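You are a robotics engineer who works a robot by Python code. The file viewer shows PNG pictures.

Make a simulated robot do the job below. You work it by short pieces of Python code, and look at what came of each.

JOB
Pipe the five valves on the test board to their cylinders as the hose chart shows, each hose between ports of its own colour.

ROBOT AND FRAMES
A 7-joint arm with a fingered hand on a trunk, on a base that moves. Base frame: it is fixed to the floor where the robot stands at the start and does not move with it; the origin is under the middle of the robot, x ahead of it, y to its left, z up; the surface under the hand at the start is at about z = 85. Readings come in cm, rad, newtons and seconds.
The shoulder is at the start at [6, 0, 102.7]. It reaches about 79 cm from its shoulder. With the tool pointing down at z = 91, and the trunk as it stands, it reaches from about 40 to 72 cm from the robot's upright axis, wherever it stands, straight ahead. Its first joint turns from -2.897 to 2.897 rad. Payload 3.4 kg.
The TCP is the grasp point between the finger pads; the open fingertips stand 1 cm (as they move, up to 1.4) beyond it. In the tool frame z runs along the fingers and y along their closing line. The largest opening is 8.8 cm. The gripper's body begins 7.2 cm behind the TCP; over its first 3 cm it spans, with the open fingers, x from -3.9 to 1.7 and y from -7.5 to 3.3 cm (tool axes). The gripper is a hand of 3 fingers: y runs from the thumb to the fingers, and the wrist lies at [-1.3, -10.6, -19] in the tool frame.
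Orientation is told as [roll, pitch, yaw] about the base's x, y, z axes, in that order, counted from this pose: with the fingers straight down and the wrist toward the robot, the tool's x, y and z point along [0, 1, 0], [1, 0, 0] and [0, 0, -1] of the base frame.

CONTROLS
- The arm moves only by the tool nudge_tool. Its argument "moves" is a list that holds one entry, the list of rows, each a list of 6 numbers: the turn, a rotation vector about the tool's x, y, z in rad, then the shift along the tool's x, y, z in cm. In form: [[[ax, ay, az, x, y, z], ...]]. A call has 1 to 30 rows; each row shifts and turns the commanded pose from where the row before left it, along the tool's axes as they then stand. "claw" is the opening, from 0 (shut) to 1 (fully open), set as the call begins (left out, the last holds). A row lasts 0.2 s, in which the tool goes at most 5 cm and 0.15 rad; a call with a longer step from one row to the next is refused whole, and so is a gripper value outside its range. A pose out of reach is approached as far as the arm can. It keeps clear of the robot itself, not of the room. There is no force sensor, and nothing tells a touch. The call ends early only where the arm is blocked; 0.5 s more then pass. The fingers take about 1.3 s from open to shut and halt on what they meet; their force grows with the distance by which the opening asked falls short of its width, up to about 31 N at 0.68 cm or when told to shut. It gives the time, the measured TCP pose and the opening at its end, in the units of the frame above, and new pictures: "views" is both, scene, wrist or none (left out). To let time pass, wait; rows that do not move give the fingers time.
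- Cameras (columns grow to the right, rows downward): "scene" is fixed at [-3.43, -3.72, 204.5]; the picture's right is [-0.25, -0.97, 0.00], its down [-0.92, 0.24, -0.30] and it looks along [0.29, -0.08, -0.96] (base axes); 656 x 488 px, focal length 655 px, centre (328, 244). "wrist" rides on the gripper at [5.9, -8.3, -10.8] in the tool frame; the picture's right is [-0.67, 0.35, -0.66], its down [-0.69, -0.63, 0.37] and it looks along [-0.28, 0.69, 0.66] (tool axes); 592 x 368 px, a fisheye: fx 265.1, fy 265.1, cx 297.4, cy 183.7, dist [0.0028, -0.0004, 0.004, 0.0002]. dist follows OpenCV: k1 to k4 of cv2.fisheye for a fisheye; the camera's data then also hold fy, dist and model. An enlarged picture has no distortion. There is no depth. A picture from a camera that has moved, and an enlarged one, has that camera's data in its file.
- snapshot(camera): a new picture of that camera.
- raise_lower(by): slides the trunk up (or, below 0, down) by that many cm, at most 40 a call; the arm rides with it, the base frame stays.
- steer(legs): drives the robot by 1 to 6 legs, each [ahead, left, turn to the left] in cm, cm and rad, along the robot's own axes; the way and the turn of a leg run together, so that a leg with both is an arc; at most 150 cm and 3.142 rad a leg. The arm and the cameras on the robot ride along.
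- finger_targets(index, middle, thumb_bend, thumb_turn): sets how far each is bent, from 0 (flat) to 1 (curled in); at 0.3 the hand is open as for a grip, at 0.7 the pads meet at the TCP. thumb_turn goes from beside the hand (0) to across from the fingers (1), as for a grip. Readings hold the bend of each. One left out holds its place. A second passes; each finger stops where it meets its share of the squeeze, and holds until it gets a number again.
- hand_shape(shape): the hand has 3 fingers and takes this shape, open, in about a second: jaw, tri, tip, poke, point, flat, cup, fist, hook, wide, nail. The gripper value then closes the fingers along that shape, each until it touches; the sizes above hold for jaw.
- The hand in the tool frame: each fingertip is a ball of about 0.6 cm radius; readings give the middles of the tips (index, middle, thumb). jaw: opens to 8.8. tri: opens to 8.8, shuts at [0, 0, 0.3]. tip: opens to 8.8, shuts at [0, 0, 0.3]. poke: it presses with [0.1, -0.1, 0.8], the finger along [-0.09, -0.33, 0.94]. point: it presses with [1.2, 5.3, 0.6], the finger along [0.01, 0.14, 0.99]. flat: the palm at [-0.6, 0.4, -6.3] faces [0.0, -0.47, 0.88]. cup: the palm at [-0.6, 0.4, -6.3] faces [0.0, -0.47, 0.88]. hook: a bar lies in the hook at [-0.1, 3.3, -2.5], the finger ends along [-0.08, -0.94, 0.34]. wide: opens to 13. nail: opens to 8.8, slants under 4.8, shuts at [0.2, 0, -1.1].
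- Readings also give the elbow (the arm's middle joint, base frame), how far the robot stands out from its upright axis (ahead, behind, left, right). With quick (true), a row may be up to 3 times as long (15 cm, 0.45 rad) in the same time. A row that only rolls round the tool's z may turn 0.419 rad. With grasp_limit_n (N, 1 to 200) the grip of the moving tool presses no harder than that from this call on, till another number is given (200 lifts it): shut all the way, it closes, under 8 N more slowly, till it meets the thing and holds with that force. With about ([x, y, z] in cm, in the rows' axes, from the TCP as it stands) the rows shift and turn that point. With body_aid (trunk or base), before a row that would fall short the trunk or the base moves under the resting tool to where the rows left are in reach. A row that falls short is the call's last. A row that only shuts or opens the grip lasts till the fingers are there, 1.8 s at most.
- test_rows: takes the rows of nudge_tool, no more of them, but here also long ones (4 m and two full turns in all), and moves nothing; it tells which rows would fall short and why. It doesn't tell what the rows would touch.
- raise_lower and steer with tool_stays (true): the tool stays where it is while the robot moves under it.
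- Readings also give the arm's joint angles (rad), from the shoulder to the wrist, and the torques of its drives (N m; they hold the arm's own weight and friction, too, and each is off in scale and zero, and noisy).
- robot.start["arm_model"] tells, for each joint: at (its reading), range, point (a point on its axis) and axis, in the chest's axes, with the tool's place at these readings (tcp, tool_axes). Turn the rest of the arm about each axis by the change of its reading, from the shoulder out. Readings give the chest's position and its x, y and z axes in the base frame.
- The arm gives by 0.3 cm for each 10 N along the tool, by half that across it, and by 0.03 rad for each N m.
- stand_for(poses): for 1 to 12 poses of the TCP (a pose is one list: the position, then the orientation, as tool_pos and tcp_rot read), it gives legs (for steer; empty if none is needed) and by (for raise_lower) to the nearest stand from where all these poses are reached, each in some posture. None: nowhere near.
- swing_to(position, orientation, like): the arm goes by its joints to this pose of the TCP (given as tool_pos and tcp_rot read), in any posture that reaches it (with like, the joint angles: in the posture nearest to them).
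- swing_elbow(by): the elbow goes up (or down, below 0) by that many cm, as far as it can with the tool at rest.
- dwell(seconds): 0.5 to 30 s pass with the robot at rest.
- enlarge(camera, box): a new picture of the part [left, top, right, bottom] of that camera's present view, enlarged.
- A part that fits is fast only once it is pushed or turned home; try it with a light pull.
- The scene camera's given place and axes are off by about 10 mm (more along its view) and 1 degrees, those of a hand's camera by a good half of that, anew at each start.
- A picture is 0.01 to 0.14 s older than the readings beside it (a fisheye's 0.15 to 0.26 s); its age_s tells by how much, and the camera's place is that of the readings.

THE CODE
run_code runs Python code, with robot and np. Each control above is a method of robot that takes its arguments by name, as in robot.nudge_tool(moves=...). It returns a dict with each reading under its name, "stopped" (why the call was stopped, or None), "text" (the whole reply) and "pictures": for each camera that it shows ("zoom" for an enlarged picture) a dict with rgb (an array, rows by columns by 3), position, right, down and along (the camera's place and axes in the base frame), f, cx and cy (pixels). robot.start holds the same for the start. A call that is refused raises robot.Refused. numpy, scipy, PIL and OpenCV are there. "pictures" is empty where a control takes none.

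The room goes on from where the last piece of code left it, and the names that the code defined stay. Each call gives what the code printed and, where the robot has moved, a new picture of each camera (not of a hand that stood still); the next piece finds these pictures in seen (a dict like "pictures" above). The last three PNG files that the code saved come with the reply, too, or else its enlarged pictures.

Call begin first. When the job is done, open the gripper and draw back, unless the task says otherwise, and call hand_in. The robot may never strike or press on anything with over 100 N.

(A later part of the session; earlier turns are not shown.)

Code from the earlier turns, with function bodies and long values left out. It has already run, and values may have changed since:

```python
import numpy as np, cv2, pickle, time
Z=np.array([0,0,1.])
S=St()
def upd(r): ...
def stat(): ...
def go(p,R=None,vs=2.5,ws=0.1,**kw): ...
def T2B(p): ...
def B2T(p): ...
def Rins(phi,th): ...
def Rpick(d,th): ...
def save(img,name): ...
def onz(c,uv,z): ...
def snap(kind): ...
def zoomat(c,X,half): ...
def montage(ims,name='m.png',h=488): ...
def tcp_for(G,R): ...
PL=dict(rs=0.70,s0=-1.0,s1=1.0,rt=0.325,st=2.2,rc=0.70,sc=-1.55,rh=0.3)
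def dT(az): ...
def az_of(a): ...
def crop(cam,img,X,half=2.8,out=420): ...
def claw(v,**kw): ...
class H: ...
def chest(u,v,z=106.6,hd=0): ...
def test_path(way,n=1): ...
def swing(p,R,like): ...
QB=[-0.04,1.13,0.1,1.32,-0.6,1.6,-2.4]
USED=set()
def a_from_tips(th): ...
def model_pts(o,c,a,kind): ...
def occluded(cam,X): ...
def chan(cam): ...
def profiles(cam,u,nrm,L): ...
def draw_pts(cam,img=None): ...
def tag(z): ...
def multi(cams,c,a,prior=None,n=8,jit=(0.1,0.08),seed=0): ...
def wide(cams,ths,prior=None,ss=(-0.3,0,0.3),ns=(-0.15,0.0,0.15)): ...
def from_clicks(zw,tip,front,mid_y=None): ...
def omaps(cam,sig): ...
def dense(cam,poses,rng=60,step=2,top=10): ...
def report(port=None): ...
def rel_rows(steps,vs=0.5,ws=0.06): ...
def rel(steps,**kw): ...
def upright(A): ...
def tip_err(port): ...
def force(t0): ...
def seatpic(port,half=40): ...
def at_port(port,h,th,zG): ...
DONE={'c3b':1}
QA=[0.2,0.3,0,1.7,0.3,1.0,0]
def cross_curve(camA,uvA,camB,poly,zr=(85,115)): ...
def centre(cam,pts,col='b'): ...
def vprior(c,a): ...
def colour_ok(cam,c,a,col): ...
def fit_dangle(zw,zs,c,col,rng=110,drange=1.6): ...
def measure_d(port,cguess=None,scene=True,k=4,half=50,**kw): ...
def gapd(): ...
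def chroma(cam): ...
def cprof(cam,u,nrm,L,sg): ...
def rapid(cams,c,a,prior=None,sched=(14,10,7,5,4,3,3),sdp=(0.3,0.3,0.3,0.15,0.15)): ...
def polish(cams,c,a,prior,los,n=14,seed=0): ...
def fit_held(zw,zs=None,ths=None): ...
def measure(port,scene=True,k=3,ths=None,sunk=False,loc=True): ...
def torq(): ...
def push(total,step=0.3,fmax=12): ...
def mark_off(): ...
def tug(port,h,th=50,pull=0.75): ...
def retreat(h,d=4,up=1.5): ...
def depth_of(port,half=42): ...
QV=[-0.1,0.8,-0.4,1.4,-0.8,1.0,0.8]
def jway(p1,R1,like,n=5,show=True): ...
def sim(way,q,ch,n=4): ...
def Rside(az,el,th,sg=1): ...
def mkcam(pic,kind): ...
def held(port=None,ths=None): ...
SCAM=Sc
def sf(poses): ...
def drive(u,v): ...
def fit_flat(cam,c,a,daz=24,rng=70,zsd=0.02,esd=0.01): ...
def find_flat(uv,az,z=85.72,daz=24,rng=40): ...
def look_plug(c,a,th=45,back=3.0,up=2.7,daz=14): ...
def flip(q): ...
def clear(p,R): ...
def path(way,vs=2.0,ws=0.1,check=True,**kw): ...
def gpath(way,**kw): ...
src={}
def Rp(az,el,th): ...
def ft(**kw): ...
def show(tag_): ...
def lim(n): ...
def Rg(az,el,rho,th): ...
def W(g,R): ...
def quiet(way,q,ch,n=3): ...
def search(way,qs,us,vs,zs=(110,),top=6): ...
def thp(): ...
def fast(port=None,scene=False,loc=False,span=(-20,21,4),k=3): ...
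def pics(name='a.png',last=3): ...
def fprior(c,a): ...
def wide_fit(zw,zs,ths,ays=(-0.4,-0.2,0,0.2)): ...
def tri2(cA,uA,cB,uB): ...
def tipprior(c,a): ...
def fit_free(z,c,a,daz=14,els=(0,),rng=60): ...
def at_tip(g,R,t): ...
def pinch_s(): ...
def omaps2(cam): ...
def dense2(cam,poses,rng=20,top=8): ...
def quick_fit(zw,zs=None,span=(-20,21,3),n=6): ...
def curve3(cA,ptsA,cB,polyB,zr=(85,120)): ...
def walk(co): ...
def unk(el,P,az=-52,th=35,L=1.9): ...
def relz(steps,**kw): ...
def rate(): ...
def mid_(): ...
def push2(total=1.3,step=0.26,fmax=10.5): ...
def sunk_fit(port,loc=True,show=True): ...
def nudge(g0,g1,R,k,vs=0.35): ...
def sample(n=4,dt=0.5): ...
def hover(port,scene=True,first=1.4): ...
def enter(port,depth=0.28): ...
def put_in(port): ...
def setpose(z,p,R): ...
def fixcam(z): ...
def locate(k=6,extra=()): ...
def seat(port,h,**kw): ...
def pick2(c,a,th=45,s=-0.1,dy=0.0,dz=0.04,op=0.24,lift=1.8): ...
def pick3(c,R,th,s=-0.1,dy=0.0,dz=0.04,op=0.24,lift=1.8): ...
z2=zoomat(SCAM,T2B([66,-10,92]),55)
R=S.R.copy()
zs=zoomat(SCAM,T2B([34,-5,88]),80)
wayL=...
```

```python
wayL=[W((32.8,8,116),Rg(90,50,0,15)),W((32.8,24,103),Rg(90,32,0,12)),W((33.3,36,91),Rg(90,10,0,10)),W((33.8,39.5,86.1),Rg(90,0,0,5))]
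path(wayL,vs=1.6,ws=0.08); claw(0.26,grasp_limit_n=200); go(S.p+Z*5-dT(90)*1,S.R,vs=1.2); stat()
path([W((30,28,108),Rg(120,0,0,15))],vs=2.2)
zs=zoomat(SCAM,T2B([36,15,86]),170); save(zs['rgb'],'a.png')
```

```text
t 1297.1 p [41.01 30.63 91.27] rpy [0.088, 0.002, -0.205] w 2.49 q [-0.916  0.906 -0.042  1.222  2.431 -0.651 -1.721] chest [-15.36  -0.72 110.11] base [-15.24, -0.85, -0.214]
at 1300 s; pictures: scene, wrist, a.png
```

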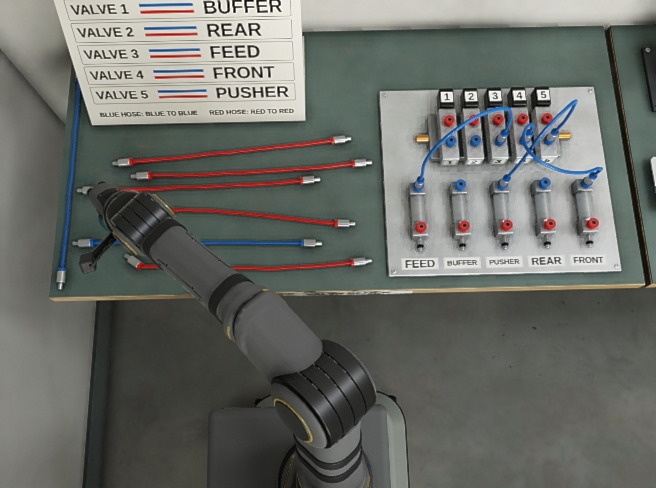

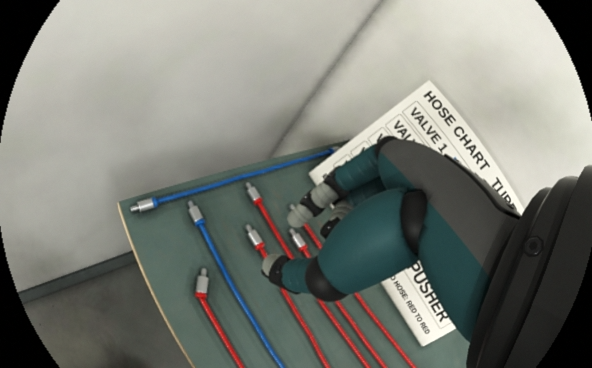

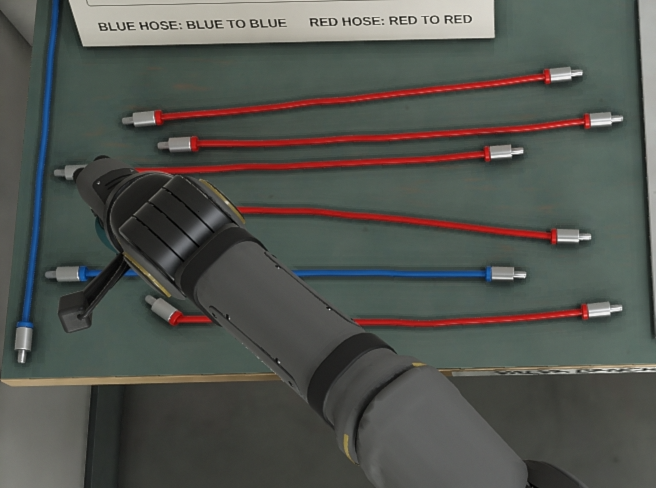

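```python
th=48
wayP=[W((32.6,-2,85.7),Rg(-90,0,0,th)),W((32,-6,91),Rg(-90,-15,-45,th)),W((30.5,-16,96),Rg(-88,-40,-95,th)),W((30.5,-40,98),Rg(-85,-55,-100,th)),W((34,-45.7,96.5),Rg(-80,-75,-105,th)),W((41,-45.7,95),Rins(-10,th)),W((41.9,-45.7,92.5),Rins(-10,th))]
out=search(wayP,[QB,[0.8,1.2,0.8,1.2,-0.8,1.6,-2.0]],(-18,-14,-10,-6),(-22,-16,-10,-4,2),top=6)
print('split'); out=search(wayP[:3],[QB,[0.8,1.2,0.8,1.2,-0.8,1.6,-2.0]],(-16,-12,-8),(0,6),top=4)
out=search(wayP[3:],[[1.4,1.2,1.2,1.6,-0.3,0.8,-2.4]],(-20,-16,-12),(-30,-24,-18),top=4)
```

```text
none
split
margin 0.29 base (-16,6,110) posture 1 elbow z 118 [ 0.14  1.43  0.63  0.83 -1.1   2.   -2.43] [ 1.56  0.48  1.1   2.2  -0.82  0.18 -1.93]
margin 0.26 base (-16,0,110) posture 1 elbow z 119 [-0.1   1.45  0.39  0.68 -0.82  2.01 -2.45] [ 1.23  0.24  0.89  2.31 -0.36  0.06 -2.13]
margin 0.25 base (-16,0,110) posture 0 elbow z 119 [-0.2   1.42  0.13  0.68 -0.59  1.95 -2.52] [ 1.17  0.23  0.83  2.31 -0.03  0.06 -2.45]
margin 0.23 base (-16,6,110) posture 0 elbow z 120 [-0.09  1.35  0.1   0.83 -0.63  1.84 -2.57] [ 1.34  0.35  0.85  2.2   0.1   0.13 -2.77]
margin 0.60 base (-16,-18,110) posture 0 elbow z 112 [ 1.82  0.72  1.34  2.1  -0.46  0.38 -2.3 ] [ 1.32  1.45  1.31  1.08 -0.43  0.97 -2.3 ]
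margin 0.60 base (-20,-24,110) posture 0 elbow z 113 [ 1.54  0.59  1.23  2.1  -0.44  0.28 -2.1 ] [ 1.21  1.42  1.28  1.14 -0.43  0.83 -2.2 ]
margin 0.56 base (-20,-18,110) posture 0 elbow z 111 [ 1.61  0.74  1.23  1.96 -0.48  0.4  -2.24] [ 1.11  1.5   1.29  0.76 -0.4   1.06 -2.33]
margin 0.49 base (-12,-18,110) posture 0 elbow z 113 [ 2.04  0.72  1.47  2.23 -0.44  0.39 -2.37] [ 1.5   1.43  1.33  1.3  -0.45  0.93 -2.29]
at 1300 s; pictures: none, as the robot has not moved
```

```python
path([W((26,8,115),Rg(120,0,0,30))],vs=2.2); drive(-21,3)
p,R=W((24,2,110),Rg(-90,-10,-10,45)); swing(p,R,[0.2,1.0,0.6,1.0,-0.9,1.8,-2.3]); drive(-14,3); stat()
c,a,zs,v=find_flat((32.6,-2),-90); H.col='b'; th=50
path([W((32.6,1,95),Rg(-90,0,0,th))],vs=2); c1,a1,v=look_plug(c,a,th); montage([H.find,H.look],'a.png',400); stat()
wayP=[W((32,-6,91),Rg(-90,-15,-48,th)),W((30.5,-16,97.5),Rg(-88,-42,-98,th))]
print(test_path([(tcp_for(c1,Rpick(a1,th)),Rpick(a1,th))]+wayP))
```

```text
swing q [-0.089  0.599  0.211  1.197 -0.438  2.014 -2.604] elbow [  2.627   5.082 129.97 ]
t 1309.4 p [ 30.44  -4.4  110.21] rpy [0.607, 0.171, 2.904] w 2.5 q [-0.087  0.595  0.211  1.203 -0.436  2.012 -2.604] chest [-13.21   5.98 110.21] base [-13.24, 5.87, -0.21]
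plug [32.628 -2.014 85.72 ] az -92.5 score 0.73
wrist fit [32.522 -1.995 85.721] az -93.1 score 0.73 shift [-0.107  0.019  0.001]
t 1313.7 p [32.31 -5.59 88.7 ] rpy [0.874, -0.004, 2.893] w 2.5 q [-0.185  1.288  0.131  0.876 -0.562  1.943 -2.438] chest [-13.12   5.86 110.29] base [-13.25, 5.87, -0.21]
True
at 1314 s; pictures: scene, wrist, a.png
```

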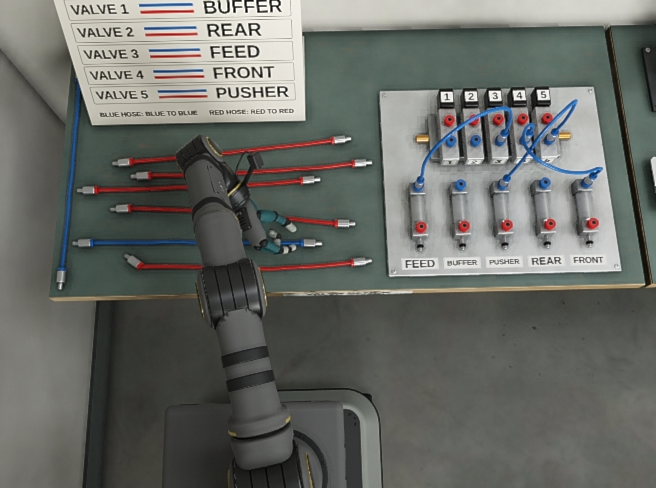

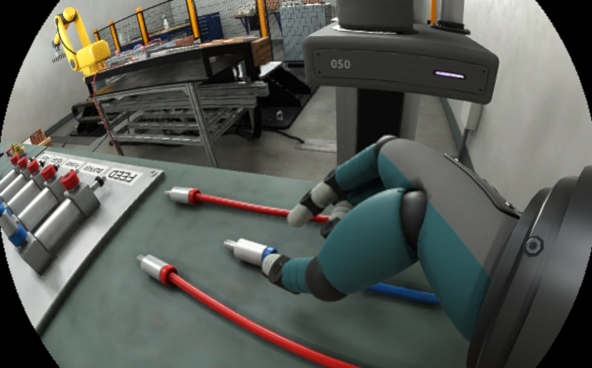

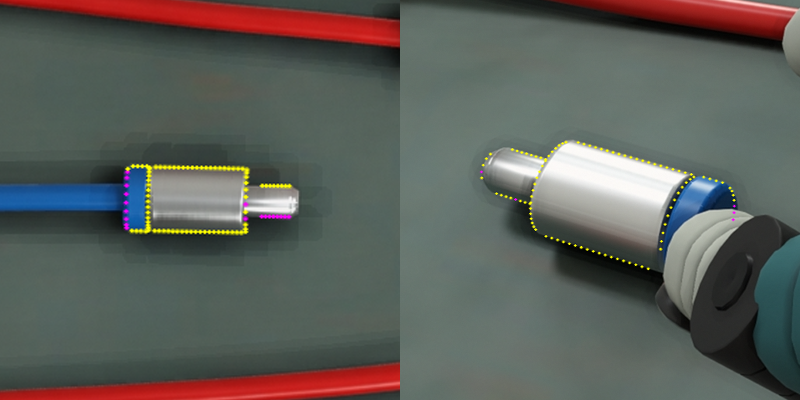

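```python
import inspect, os
print(sorted(os.listdir('.'))[:200])
stat()
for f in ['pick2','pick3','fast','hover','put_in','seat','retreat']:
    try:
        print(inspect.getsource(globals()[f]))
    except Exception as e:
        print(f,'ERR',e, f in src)
```

```text
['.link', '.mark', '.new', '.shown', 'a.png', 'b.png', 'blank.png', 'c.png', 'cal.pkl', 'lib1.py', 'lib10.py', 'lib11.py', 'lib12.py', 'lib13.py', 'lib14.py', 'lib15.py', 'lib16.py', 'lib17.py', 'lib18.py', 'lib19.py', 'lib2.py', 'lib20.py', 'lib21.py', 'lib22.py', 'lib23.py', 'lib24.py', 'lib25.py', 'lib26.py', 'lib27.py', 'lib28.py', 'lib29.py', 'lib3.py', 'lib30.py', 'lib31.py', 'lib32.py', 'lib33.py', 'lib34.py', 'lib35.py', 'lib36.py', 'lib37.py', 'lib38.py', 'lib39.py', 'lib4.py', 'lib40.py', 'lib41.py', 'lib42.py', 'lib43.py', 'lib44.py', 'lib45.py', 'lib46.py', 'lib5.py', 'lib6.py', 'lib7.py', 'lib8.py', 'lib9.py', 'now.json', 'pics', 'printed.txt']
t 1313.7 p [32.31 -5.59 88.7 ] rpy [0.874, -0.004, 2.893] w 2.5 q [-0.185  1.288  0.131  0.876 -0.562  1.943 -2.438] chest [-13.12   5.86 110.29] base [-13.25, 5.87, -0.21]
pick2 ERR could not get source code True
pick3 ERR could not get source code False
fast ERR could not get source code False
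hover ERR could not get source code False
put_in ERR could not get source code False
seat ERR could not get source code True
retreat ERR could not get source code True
at 1314 s; pictures: none, as the robot has not moved
```

```python
import ast
DEFS={}
for i in range(1,47):
    t=open(f'lib{i}.py').read()
    try:
        tr=ast.parse(t)
    except Exception as e:
        print(i,e); continue
    for n in tr.body:
        if isinstance(n,ast.FunctionDef):
            DEFS[n.name]=(i,ast.get_source_segment(t,n))
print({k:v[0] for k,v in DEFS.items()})
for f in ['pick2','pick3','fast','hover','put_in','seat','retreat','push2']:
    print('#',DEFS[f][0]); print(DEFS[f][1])
```

```text
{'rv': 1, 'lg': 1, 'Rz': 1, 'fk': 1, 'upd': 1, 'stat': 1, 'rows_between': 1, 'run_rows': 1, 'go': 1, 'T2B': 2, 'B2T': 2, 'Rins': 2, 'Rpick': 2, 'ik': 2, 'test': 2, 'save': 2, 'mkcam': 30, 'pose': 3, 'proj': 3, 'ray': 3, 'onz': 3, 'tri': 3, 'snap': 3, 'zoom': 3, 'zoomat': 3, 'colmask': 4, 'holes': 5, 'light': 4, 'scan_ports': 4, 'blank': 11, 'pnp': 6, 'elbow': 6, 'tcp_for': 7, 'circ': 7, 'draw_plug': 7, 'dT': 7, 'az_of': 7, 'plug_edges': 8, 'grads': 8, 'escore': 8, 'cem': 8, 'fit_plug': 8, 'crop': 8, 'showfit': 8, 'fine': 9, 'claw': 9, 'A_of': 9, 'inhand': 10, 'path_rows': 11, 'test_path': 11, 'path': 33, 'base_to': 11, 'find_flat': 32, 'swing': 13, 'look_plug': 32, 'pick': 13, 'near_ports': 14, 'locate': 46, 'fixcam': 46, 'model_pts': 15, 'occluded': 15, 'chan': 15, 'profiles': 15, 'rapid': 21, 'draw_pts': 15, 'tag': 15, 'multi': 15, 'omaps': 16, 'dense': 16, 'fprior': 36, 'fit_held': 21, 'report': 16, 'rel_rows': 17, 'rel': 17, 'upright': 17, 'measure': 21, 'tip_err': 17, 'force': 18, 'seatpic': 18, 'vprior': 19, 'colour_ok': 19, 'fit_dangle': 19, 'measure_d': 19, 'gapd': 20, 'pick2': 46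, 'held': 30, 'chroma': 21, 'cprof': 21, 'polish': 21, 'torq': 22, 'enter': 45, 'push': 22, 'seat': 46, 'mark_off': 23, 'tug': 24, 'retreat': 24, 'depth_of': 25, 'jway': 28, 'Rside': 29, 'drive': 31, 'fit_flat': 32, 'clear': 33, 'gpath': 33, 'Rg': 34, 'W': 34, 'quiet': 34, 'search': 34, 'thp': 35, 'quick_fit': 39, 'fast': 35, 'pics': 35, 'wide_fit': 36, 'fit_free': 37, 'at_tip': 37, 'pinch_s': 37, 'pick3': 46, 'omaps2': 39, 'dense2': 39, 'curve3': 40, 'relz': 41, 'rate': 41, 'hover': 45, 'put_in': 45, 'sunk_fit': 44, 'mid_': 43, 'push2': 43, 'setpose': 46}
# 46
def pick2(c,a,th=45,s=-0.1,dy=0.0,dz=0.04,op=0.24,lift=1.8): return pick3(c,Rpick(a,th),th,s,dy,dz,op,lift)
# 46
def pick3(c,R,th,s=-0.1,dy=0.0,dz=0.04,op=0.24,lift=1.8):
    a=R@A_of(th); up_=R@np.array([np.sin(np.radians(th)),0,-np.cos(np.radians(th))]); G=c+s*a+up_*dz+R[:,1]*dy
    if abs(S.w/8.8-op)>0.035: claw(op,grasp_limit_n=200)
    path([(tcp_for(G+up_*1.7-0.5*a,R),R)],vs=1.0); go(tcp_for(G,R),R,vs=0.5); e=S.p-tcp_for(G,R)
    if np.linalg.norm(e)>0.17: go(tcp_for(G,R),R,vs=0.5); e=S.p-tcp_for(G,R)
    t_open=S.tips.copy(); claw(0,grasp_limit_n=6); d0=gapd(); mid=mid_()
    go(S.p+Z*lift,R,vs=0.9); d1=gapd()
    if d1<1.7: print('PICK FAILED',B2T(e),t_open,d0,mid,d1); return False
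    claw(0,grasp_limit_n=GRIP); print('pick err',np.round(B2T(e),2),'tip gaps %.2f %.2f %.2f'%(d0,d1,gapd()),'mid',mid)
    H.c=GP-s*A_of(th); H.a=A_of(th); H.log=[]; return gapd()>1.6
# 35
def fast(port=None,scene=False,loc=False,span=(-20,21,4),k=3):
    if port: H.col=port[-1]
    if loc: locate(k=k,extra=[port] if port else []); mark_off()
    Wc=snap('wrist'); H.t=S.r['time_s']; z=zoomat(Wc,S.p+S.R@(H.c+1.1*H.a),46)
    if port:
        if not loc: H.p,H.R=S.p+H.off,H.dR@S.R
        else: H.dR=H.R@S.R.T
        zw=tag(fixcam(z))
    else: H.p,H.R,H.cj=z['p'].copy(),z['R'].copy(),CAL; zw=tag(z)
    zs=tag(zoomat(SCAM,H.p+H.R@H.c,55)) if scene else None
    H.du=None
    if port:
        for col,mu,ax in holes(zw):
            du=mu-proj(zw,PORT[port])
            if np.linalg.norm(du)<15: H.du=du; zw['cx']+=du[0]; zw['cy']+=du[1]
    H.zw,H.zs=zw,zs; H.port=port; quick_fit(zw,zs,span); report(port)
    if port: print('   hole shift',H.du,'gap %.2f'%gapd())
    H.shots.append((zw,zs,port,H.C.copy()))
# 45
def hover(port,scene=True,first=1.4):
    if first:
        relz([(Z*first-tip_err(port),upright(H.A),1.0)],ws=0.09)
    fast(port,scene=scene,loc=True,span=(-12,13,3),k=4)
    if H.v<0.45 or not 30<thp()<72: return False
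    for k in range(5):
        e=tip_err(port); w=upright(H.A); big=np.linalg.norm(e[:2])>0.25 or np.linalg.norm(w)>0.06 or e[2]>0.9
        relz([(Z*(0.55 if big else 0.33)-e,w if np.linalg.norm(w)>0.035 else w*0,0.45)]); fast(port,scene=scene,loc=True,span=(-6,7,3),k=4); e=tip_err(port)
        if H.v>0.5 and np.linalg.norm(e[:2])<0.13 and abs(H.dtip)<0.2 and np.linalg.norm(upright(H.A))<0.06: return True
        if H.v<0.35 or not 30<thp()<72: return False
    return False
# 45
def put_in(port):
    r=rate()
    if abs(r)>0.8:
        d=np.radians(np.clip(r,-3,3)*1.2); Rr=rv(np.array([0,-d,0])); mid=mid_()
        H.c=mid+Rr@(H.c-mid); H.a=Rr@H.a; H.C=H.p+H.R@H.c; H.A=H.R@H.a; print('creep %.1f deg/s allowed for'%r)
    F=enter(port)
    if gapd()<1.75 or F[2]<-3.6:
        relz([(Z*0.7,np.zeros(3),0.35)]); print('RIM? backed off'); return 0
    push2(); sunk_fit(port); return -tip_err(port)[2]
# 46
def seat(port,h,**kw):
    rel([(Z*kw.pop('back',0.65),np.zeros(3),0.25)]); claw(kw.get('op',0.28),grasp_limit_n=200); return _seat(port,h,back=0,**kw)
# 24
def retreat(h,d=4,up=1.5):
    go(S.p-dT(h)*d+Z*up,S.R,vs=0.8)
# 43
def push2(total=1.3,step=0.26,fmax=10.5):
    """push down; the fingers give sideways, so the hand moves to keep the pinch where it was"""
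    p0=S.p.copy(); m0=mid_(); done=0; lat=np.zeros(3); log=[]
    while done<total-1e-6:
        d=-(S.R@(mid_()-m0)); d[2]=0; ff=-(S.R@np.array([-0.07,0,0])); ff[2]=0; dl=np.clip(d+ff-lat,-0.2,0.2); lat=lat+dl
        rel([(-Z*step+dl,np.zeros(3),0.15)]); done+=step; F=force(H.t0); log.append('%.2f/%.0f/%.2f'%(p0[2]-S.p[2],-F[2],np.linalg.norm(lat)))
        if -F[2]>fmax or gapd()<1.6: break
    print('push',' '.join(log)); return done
at 1314 s; pictures: none, as the robot has not moved
```

```python
sc=snap('scene'); save(sc['rgb'],'a.png')
z=zoomat(sc,T2B([42,-35,92]),150); save(z['rgb'],'b.png')
save(snap('wrist')['rgb'],'c.png')
print(B2T(c1),az_of(a1),th,H.col,USED,DONE)
```

```text
[32.522 -1.995 85.721] -93.05493705775146 50 b {'c1b', 'v4b', 'v5b', 'v3b', 'c5b', 'c3b'} {'c3b': 1, 'v5b': np.float64(1.2049945115689837), 'v4b': np.float64(1.2219621540648973), 'c5b': np.float64(1.2263826498295742), 'c1b': np.float64(1.253468693747891), 'v3b': np.float64(1.2054170446478025)}
at 1314 s; pictures: a.png, b.png, c.png
```

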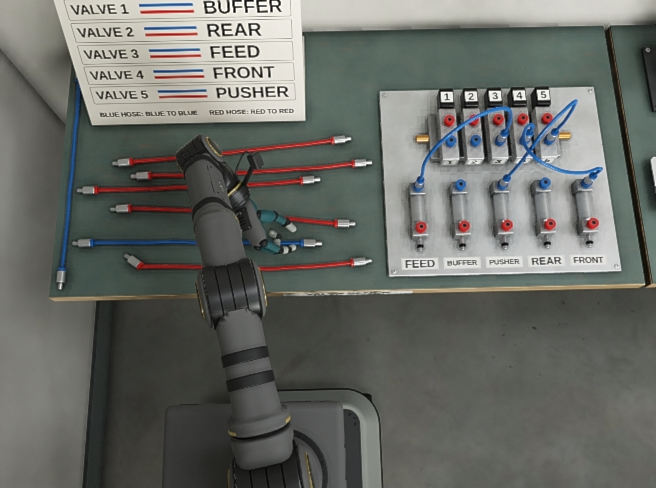

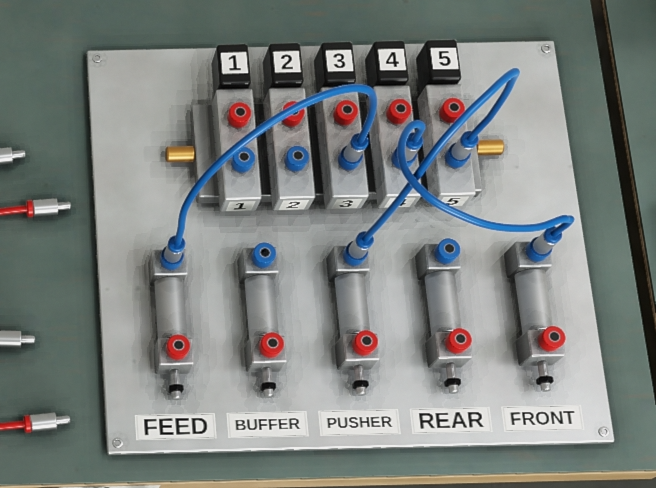

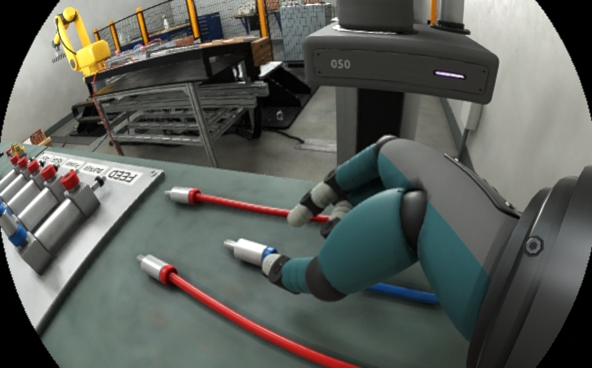

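```python
wayP=[W((32,-6,91),Rg(-90,-15,-48,th)),W((30.5,-16,97.5),Rg(-88,-42,-98,th))]
sim(wayP,S.q,(S.cp,S.cR))
way2=[W((30.5,-39,97.5),Rg(-88,-42,-98,th)),W((34,-45.7,96.5),Rg(-80,-75,-105,th)),W((41,-45.7,95),Rins(-10,th))]
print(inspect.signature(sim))
```

```text
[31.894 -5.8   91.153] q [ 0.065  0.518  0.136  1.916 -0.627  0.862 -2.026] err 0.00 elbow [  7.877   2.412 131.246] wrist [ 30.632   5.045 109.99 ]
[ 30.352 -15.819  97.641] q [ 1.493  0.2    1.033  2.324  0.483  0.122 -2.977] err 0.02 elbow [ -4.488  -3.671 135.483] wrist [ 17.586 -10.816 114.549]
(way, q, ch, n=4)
at 1314 s; pictures: none, as the robot has not moved
```

```python
q=sim(wayP,S.q,(S.cp,S.cR))
print(q)
try:
    sim(way2,q if q is not None else np.array([1.493,0.2,1.033,2.324,0.483,0.122,-2.977]),chest(-14,-20,110))
except Exception as e: print(e)
print([ (j['range']) for j in robot.start['arm_model']['joints']] if 'joints' in robot.start['arm_model'] else robot.start['arm_model'])
```

```text
[31.894 -5.8   91.153] q [ 0.065  0.518  0.136  1.916 -0.627  0.862 -2.026] err 0.00 elbow [  7.877   2.412 131.246] wrist [ 30.632   5.045 109.99 ]
[ 30.352 -15.819  97.641] q [ 1.493  0.2    1.033  2.324  0.483  0.122 -2.977] err 0.02 elbow [ -4.488  -3.671 135.483] wrist [ 17.586 -10.816 114.549]
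[ 1.493  0.2    1.033  2.324  0.483  0.122 -2.977]
[ 30.352 -38.819  97.641] q [ 1.646  0.246  1.198  2.325  0.026  0.118 -2.547] err 0.01 elbow [ -5.3   -27.827 134.972] wrist [ 17.574 -33.821 114.542]
[ 33.847 -45.63   96.715] q [ 1.694  0.993  1.218  1.725 -0.202  0.74  -2.502] err 0.00 elbow [ -7.487 -42.732 123.245] wrist [ 20.998 -51.038 113.439]
[ 40.859 -45.675  95.233] q [ 1.423  1.256  1.21   1.313 -0.24   0.9   -2.302] err 0.00 elbow [ -1.062 -44.435 116.924] wrist [ 27.956 -54.15  110.585]
{'at': [0.13614, -0.37263, -0.21991, 2.00085, 0.17645, 0.90391, -0.43319], 'range': [[-2.86234, 2.86234], [-1.46608, 2.05949], [-2.56563, 2.56563], [0.03491, 2.56563], [-2.86234, 2.86234], [-2.00713, 2.00713], [-3.00197, 3.00197]], 'point': [[6.06, -0.04, -15.32], [6.07, -0.04, 0.03], [3.26, 0.34, 7.31], [-0.32, 0.07, 25.5], [9.17, -3.53, 28.25], [29.06, -10.49, 26.86], [33.27, -10.48, 21.27]], 'axis': [[-0.0007, 0.0004, -1.0], [0.1357, 0.9907, 0.0003], [-0.3601, 0.049, 0.9316], [0.3338, 0.9393, 0.0796], [0.942, -0.3292, -0.066], [0.3349, 0.9076, 0.253], [0.6011, 0.001, -0.7992]], 'slides': [False, False, False, False, False, False, False], 'tcp': [39.63, -9.2, 7.87], 'tool_axes': [[-0.0006, 1.0, 0.0008], [1.0, 0.0006, -0.001], [-0.001, 0.0008, -1.0]]}
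at 1314 s; pictures: none, as the robot has not moved
```

```python
H.col='b'; H.shots=[]
if pick2(c1,a1,th):
    path(wayP,vs=2.4,ws=0.14,check=False); print('gap %.2f'%gapd())
    drive(-14,-20); print('gap %.2f'%gapd(),B2T(S.p),B2T(S.cp))
    fast(); pinch_s(); pics(last=1)
```

```text
pick err [-0.07  0.   -0.07] tip gaps 2.52 2.44 2.16 mid [0.07  0.03  0.235]
gap 2.16
gap 2.16 [ 30.563 -38.725  97.63 ] [-14.064 -19.953 110.26 ]
t1325 score 0.62/0.00 th 47.3 ay -0.05 c [ 0.202 -0.014  0.199] dtip 0.00 axis [-0.02  -0.766 -0.643]
pinch at s -0.07, plug outward by -0.12, gap 2.16
at 1325 s; pictures: scene, wrist, a.png
```

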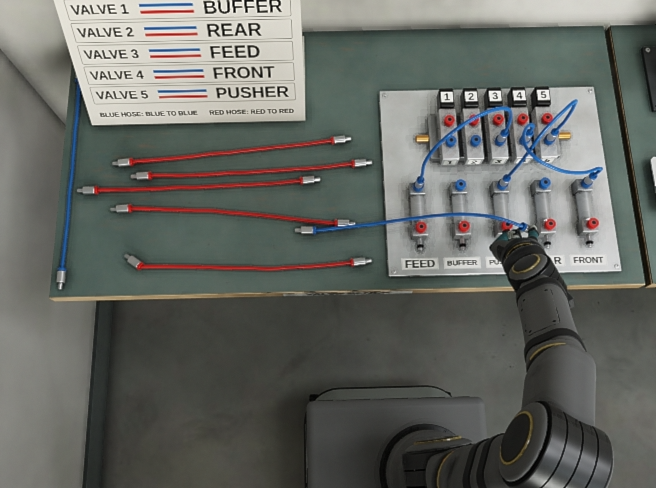

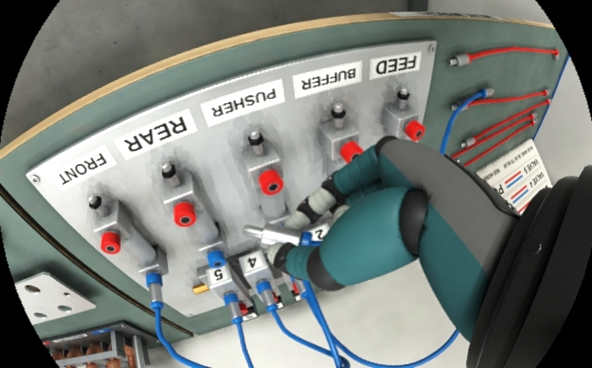

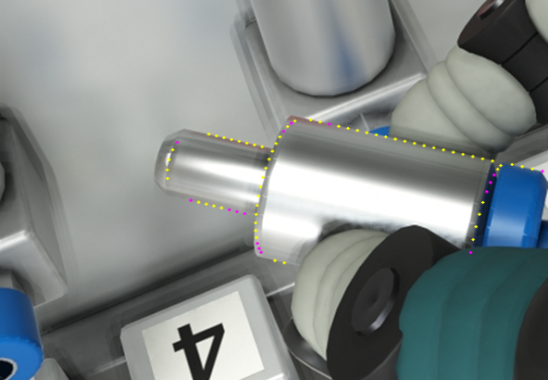

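```python
t_=thp()
path([W((34,-45.7,96.5),Rg(-80,-75,-105,t_)),W((41,-45.7,95),Rins(-10,t_))],vs=2.2,ws=0.12,check=False); print('gap %.2f'%gapd())
fast('c4b',scene=False,loc=True); pinch_s()
ok=False
if H.v>0.45 and 32<thp()<70: ok=hover('c4b',scene=False)
print(ok); pics(last=2)
```

```text
gap 2.16
  pnp n 6 worst 0.13 true-read [0.28 0.03 0.07]
t1331 score 0.57/0.00 th 61.3 ay -0.13 c [ 0.098 -0.035  0.371] dtip 0.00 axis [ 0.21  -0.169 -0.963] tip-port [-0.142 -0.564  2.072]
   hole shift [-0.894 -2.031] gap 2.16
pinch at s -0.13, plug outward by 0.04, gap 2.16
  pnp n 5 worst 0.13 true-read [ 0.24 -0.06 -0.09]
t1334 score 0.65/0.00 th 58.4 ay -0.18 c [ 0.093 -0.032  0.367] dtip 0.00 axis [-0.058 -0.041 -0.997] tip-port [-0.151 -0.074  1.401]
   hole shift [-1.522 -0.44 ] gap 2.21
  pnp n 5 worst 0.77 true-read [0.21 0.24 0.07]
t1336 score 0.61/0.00 th 61.3 ay -0.14 c [ 0.099 -0.045  0.369] dtip -0.00 axis [ 0.05   0.028 -0.998] tip-port [0.052 0.125 0.551]
   hole shift [ 0.016 -0.878] gap 2.21
  pnp n 4 worst 0.12 true-read [0.17 0.03 0.08]
t1336 score 0.58/0.00 th 62.9 ay -0.13 c [ 0.103 -0.061  0.339] dtip 0.00 axis [ 0.039  0.014 -0.999] tip-port [ 0.087 -0.038  0.37 ]
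   hole shift None gap 2.21
True
at 1337 s; pictures: scene, wrist, a.png
```

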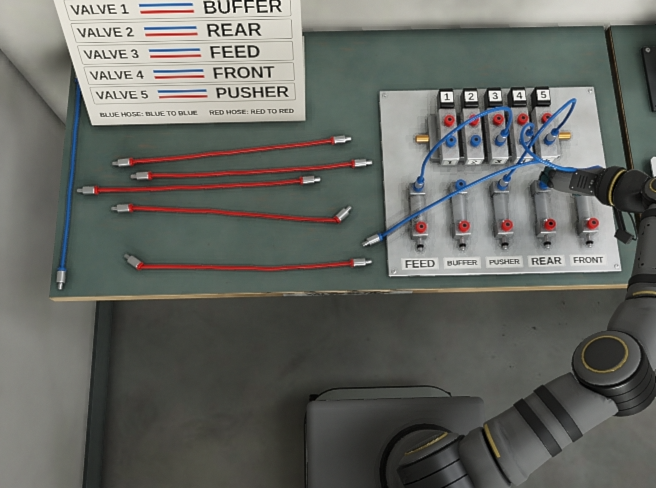

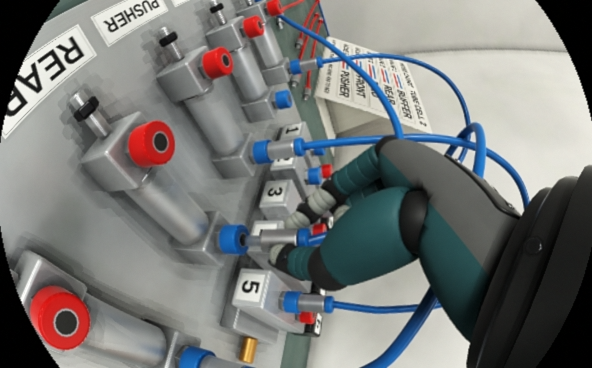

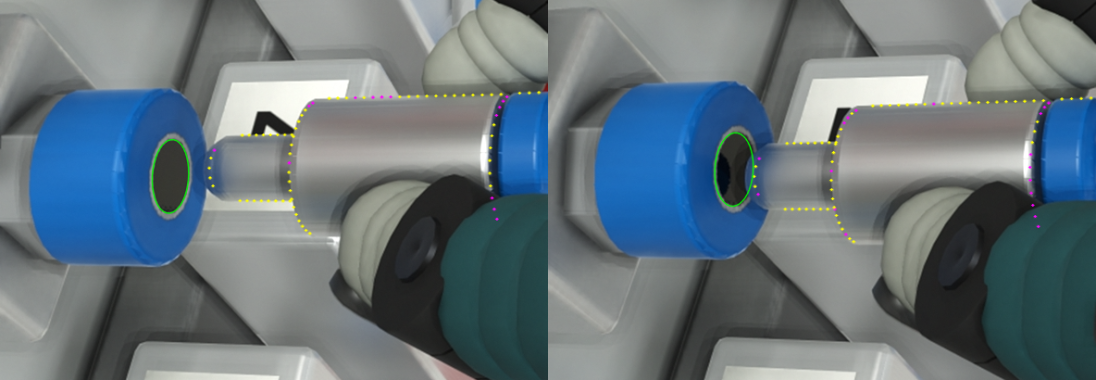

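```python
ok=hover('c4b',scene=False,first=0)
if ok:
    d=put_in('c4b'); print('depth',d)
pics(last=2)
```

```text
pnp n 4 worst 0.18 true-read [0.18 0.04 0.08]
t1336 score 0.65/0.00 th 62.2 ay -0.14 c [ 0.09  -0.057  0.363] dtip -0.00 axis [ 0.022  0.001 -1.   ] tip-port [ 0.079 -0.058  0.351]
   hole shift None gap 2.21
  pnp n 5 worst 0.23 true-read [0.18 0.03 0.08]
t1340 score 0.70/0.00 th 59.2 ay -0.19 c [ 0.087 -0.044  0.395] dtip -0.00 axis [-0.037 -0.038 -0.999] tip-port [-0.035 -0.088  0.296]
   hole shift None gap 2.19
creep -0.8 deg/s allowed for
entered, force [-0.2  0.5 -1.5]
push 0.15/5/0.06 0.22/8/0.12 0.40/8/0.21 0.50/10/0.21 0.72/12/0.17
  pnp n 4 worst 0.33 true-read [0.15 0.1  0.08]
sunk: score 0.67 depth 0.58 tilt [-0.03 -0.07 -1.  ] tip [-0.03 -0.01 -0.58] pinch-port [-0.04  0.06  1.53]
pinch at s 0.14, plug outward by 0.05, gap 2.04
depth 0.5827717779802128
at 1345 s; pictures: scene, wrist, a.png
```

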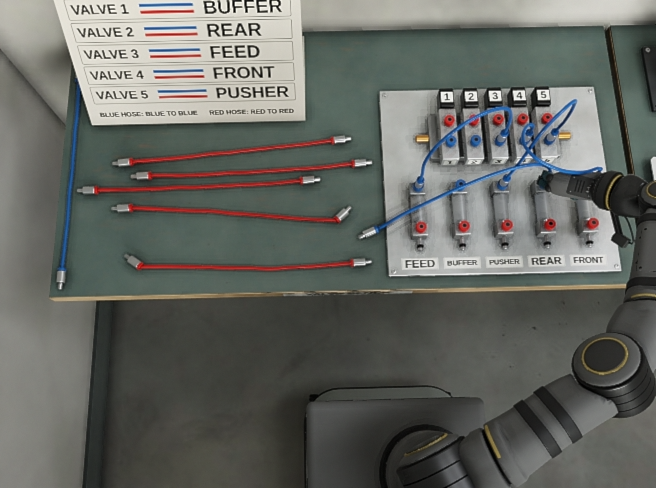

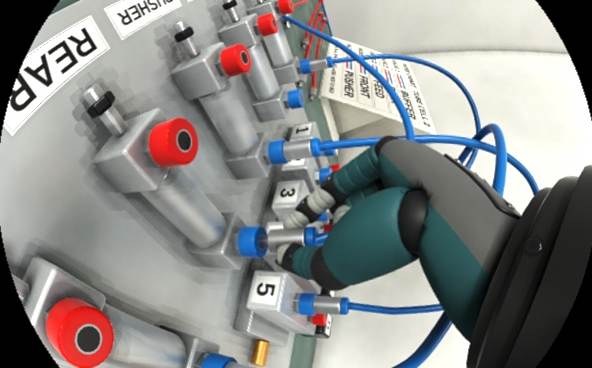

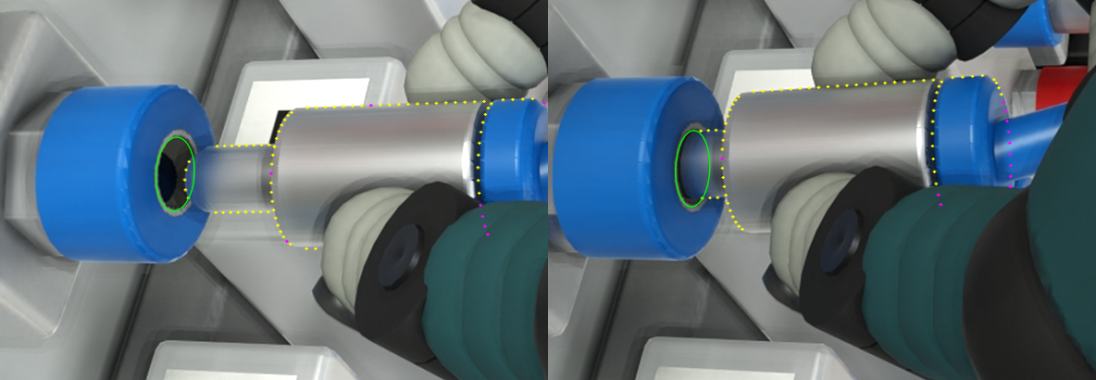

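```python
push2(total=0.5,step=0.25,fmax=13.5); sunk_fit('c4b'); d=-tip_err('c4b')[2]
if d>0.56:
    ok=seat('c4b',0,depth=d); print(ok); save(H.seat,'a.png')
else: pics(last=1)
```

```text
push 0.13/14/0.06
  pnp n 4 worst 0.49 true-read [0.16 0.08 0.05]
sunk: score 0.68 depth 0.65 tilt [-0.02 -0.07 -1.  ] tip [-0.03 -0.01 -0.65] pinch-port [-0.09  0.1   1.45]
pinch at s 0.15, plug outward by 0.10, gap 1.93
  pnp n 2 worst 0.02 true-read [0.21 0.04 0.13]
seat: gap 0.92 0.23/9 0.40/11 0.58/13 0.91/12 0.97/16 1.02/20
  pnp n 4 worst 0.24 true-read [0.26 0.05 0.09]
DEPTH c4b 1.19 (score 0.68)
True
at 1361 s; pictures: scene, wrist, a.png
```

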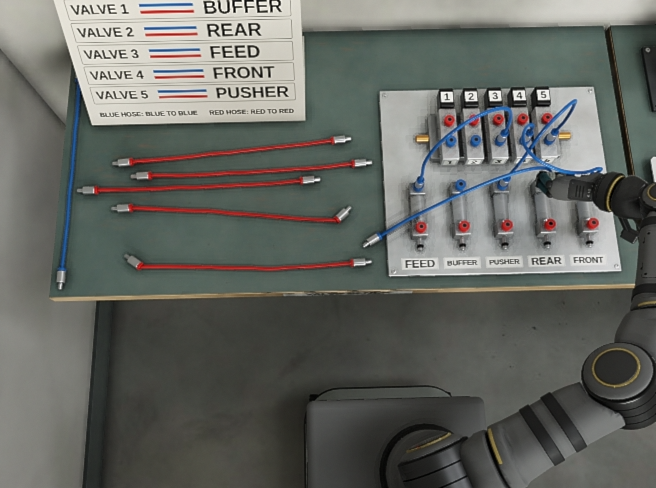

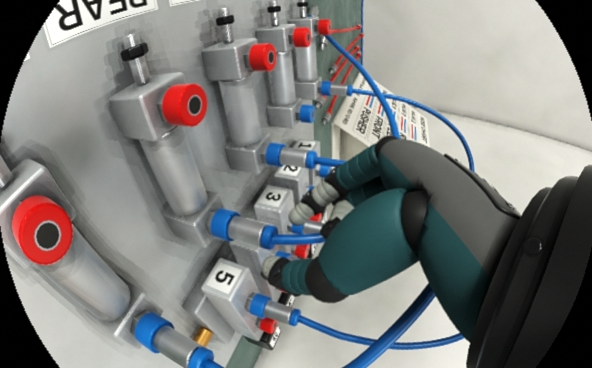

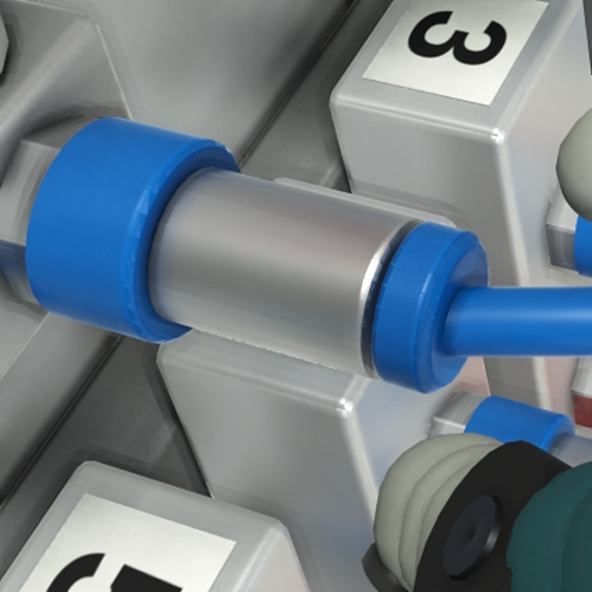

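```python
retreat(0,d=6,up=1); go(S.p-dT(0)*5+Z*3,S.R,vs=1.5)
stat(); sc=snap('scene')
z=zoomat(sc,T2B([40,-28,90]),150); save(z['rgb'],'a.png')
z=zoomat(sc,T2B([32,-13,86]),50); save(z['rgb'],'b.png')
print(B2T(onz(sc,(372,241),85.72)),B2T(onz(sc,(362,262),85.72)),B2T(onz(sc,(345,213),85.72)))
```

```text
t 1364.7 p [ 20.43 -51.12  98.16] rpy [-0.717, 0.002, 1.362] w 2.7 q [ 1.635  0.927  1.014  1.571  0.192  1.086 -2.74 ] chest [-17.82 -16.52 110.15] base [-17.74, -16.49, -0.206]
[ 32.791 -13.629  85.72 ] [ 28.784 -11.605  85.72 ] [38.432 -8.753 85.72 ]
at 1365 s; pictures: scene, wrist, a.png, b.png
```

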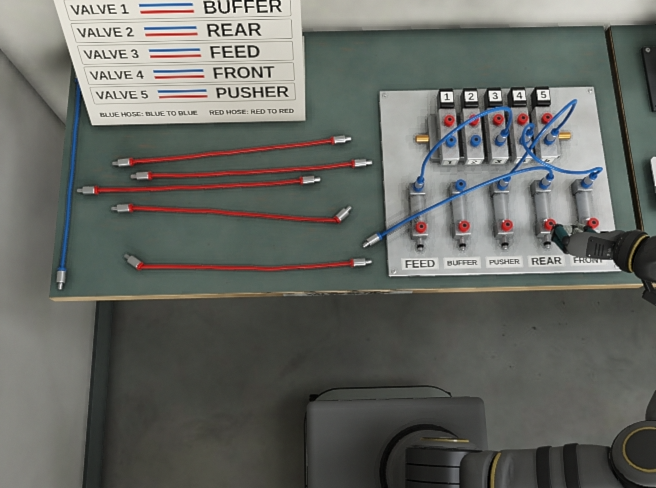

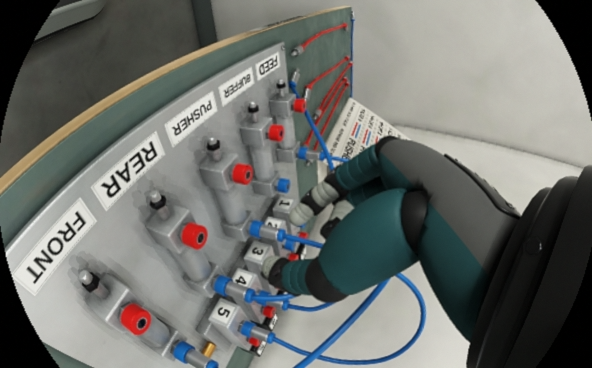

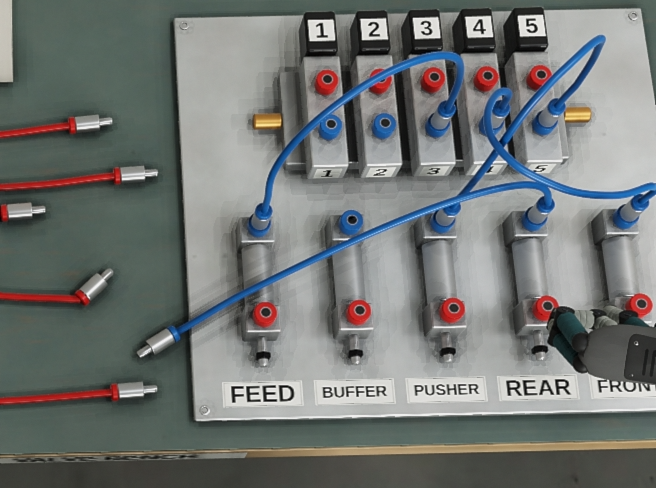

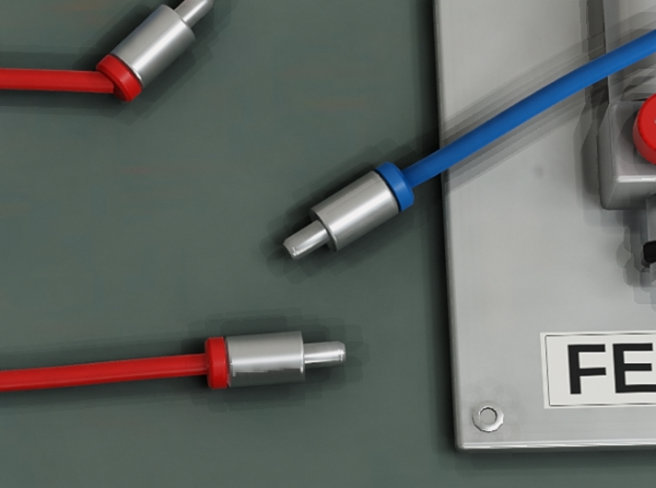

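```python
H.col='b'
c=T2B([32.8,-13.7,86.0]); zs=zoomat(SCAM,c,55); 
for el in (-10,-20,-30):
    a=dT(122)*np.cos(np.radians(el))+Z*np.sin(np.radians(el)); fit_free(zs,c,a,daz=8,rng=30)
print(PL)
from scipy.optimize import minimize
def elast(d,hz,L=37.5,n=24,g=0.0):
    ds=L/n
    def pos(a): return np.cumsum(np.c_[np.sin(a),np.cos(a)]*ds,0)
    def E(a): return ((np.diff(np.r_[0,a])**2)*np.r_[2,np.ones(n-1)]).sum()/ds+g*pos(a)[:,1].sum()*ds
    r=minimize(E,np.linspace(0.05,2.6,n),constraints={'type':'eq','fun':lambda a:pos(a)[-1]-[d,hz]},method='SLSQP',options={'maxiter':300})
    P=pos(r.x); return round(90-np.degrees(r.x[-1])),round(P[:,1].max(),1)
for d,hz in [(33,-6),(32,0),(30,8),(27,14),(23,18),(20,20),(19,15),(17,10),(16,5),(15,2)]: print(d,hz,elast(d,hz),elast(d,hz,g=0.002))
```

```text
fit 0.76 [ 33.047 -13.791  85.427] az 121.3 el 1.0
fit 0.56 [ 33.096 -13.892  85.465] az 112.6 el -33.8
fit 0.56 [ 33.17  -13.924  85.251] az 111.6 el -36.9
{'rs': 0.718, 's0': -1.1, 's1': 1.048, 'rt': 0.345, 'st': 2.255, 'rc': 0.728, 'sc': -1.66, 'rh': 0.3}
33 -6 (-27, np.float64(4.6)) (-2, np.float64(4.1))
32 0 (-28, np.float64(7.7)) (32, np.float64(4.6))
30 8 (-23, np.float64(12.4)) (62, np.float64(8.0))
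27 14 (-19, np.float64(16.6)) (2, np.float64(14.7))
23 18 (-18, np.float64(20.1)) (-2, np.float64(18.3))
20 20 (-18, np.float64(21.8)) (-2, np.float64(20.2))
19 15 (-40, np.float64(20.3)) (-25, np.float64(18.9))
17 10 (-63, np.float64(19.0)) (-51, np.float64(18.2))
16 5 (-82, np.float64(17.0)) (-79, np.float64(16.8))
15 2 (-94, np.float64(15.7)) (-100, np.float64(15.5))
at 1365 s; pictures: 2192_zoom.png
```

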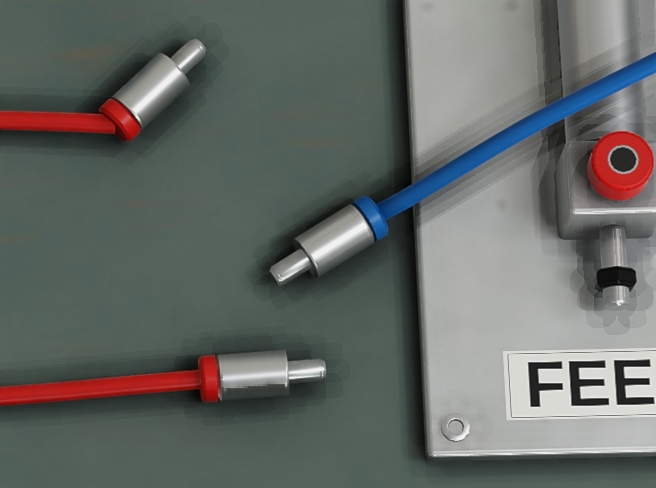

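```python
th=46
def flight2(th):
    return [W((34,-14.5,92),Rg(110,-12,0,th)),W((39,-16,101),Rg(97,-15,0,th)),W((41,-22,111),Rg(90,-17,0,th)),W((47,-27,114),Rg(75,-20,0,th)),W((52,-30,109),Rg(57,-40,-4,th)),W((52,-31.5,103),Rg(55,-63,-8,th)),W((50.5,-32.9,97.5),Rg(56,-88,-11,th))]
way=[W((32.9,-13.7,88.5),Rg(121,0,0,th)),W((32.9,-13.7,85.7),Rg(121,0,0,th))]+flight2(th)+[W((50.1,-33.3,93.5),Rins(-135,th+10)),W((50.1,-33.3,95),Rins(-135,49))]
qs=[[-0.7,0.4,0,1.9,-0.2,-0.3,1.2],QA,QV]
print(QA,QB,QV)
out=search(way,qs,(-14,-10,-6,-2),(-35,-30,-25,-20,-15,-10),zs=(110,))
```

```text
[0.2, 0.3, 0, 1.7, 0.3, 1.0, 0] [-0.04, 1.13, 0.1, 1.32, -0.6, 1.6, -2.4] [-0.1, 0.8, -0.4, 1.4, -0.8, 1.0, 0.8]
margin 0.59 base (-10,-10,110) posture 1 elbow z 117 [ 0.71  0.84  0.19  1.73  0.88  1.15 -1.44] [-0.1   1.19 -0.58  0.8  -0.42  1.07  0.62]
margin 0.59 base (-10,-10,110) posture 2 elbow z 118 [ 1.08  0.97  0.64  1.73  0.49  0.98 -1.2 ] [ 0.03  1.14 -0.25  0.8  -0.76  1.14  0.73]
margin 0.49 base (-10,-15,110) posture 1 elbow z 118 [ 0.65  0.8   0.24  1.84  0.96  1.04 -1.46] [-0.16  1.14 -0.48  0.86 -0.54  1.14  0.73]
margin 0.49 base (-10,-15,110) posture 2 elbow z 119 [ 1.01  0.93  0.66  1.84  0.58  0.86 -1.23] [-0.03  1.1  -0.17  0.86 -0.83  1.21  0.82]
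margin 0.44 base (-6,-10,110) posture 1 elbow z 122 [ 0.74  0.76  0.15  1.89  0.91  1.14 -1.55] [-0.14  0.98 -0.5   1.18 -0.63  0.95  0.78]
margin 0.44 base (-6,-10,110) posture 2 elbow z 123 [ 1.11  0.86  0.57  1.89  0.59  0.98 -1.34] [ 0.05  0.92 -0.16  1.18 -0.94  1.05  0.9 ]
at 1365 s; pictures: none, as the robot has not moved
```

```python
drive(-30,-12); print(B2T(S.p),B2T(S.cp))
go(S.p+Z*10,S.R); print(B2T(S.p),S.q)
Rp=Rg(121,0,0,th)
swing(T2B([13,-15,108]),Rp,[0.6,0.5,0.2,1.7,0.8,1.2,-1.4])
drive(-10,-12); print(B2T(S.p),B2T(S.cp))
```

```text
[ 14.524 -37.837  98.15 ] [-29.974 -12.068 110.25 ]
[ 14.384 -37.754 108.24 ] [ 1.674  0.764  1.114  1.473  0.265  1.265 -2.604]
swing q [ 0.686  0.377  0.183  1.738  0.887  1.433 -1.084] elbow [-13.596 -19.895 133.18 ]
[ 33.051 -15.061 108.05 ] [ -9.903 -12.013 110.25 ]
at 1372 s; pictures: scene, wrist
```

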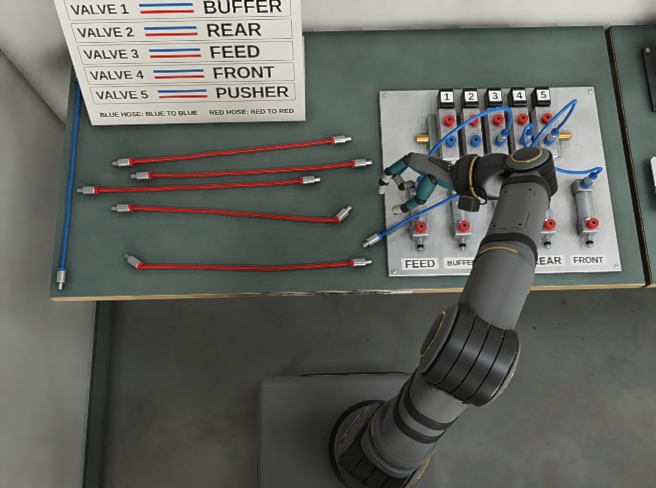

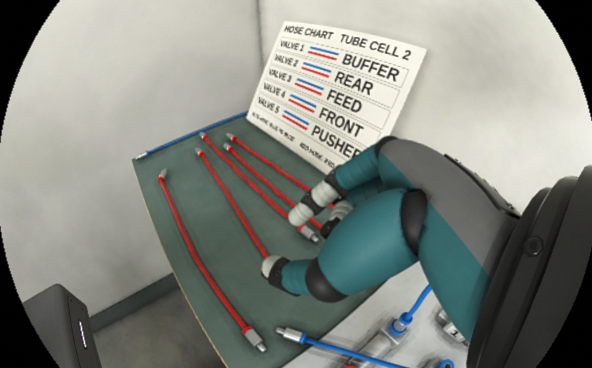

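```python
th=28
if abs(S.w/8.8-0.26)>0.04: claw(0.26,grasp_limit_n=200)
c=T2B([32.95,-13.75,85.75]); a=dT(121)
path([(tcp_for(c+Z*9,Rpick(a,th)),Rpick(a,th))],vs=2)
c1,a1,v=look_plug(c,a,th,back=1.5,up=3.0)
Wc=snap('wrist'); z=zoomat(Wc,c1,48); z['tips']=S.tips.copy()
c2,a2,v2=fit_free(z,c1,a1,daz=4,els=(0,-6,-12),rng=20)
montage([H.look,crop(z,draw_pts(z),c2+0.3*a2,3.0,400)],'a.png',400)
save(zoomat(SCAM,T2B([34,-18,90]),70)['rgb'],'b.png')
```

```text
wrist fit [ 33.272 -13.875  85.753] az 121.3 score 0.83 shift [ 0.322 -0.125  0.003]
fit 0.88 [ 33.238 -13.918  85.857] az 121.0 el -0.5
at 1376 s; pictures: scene, wrist, a.png, b.png
```

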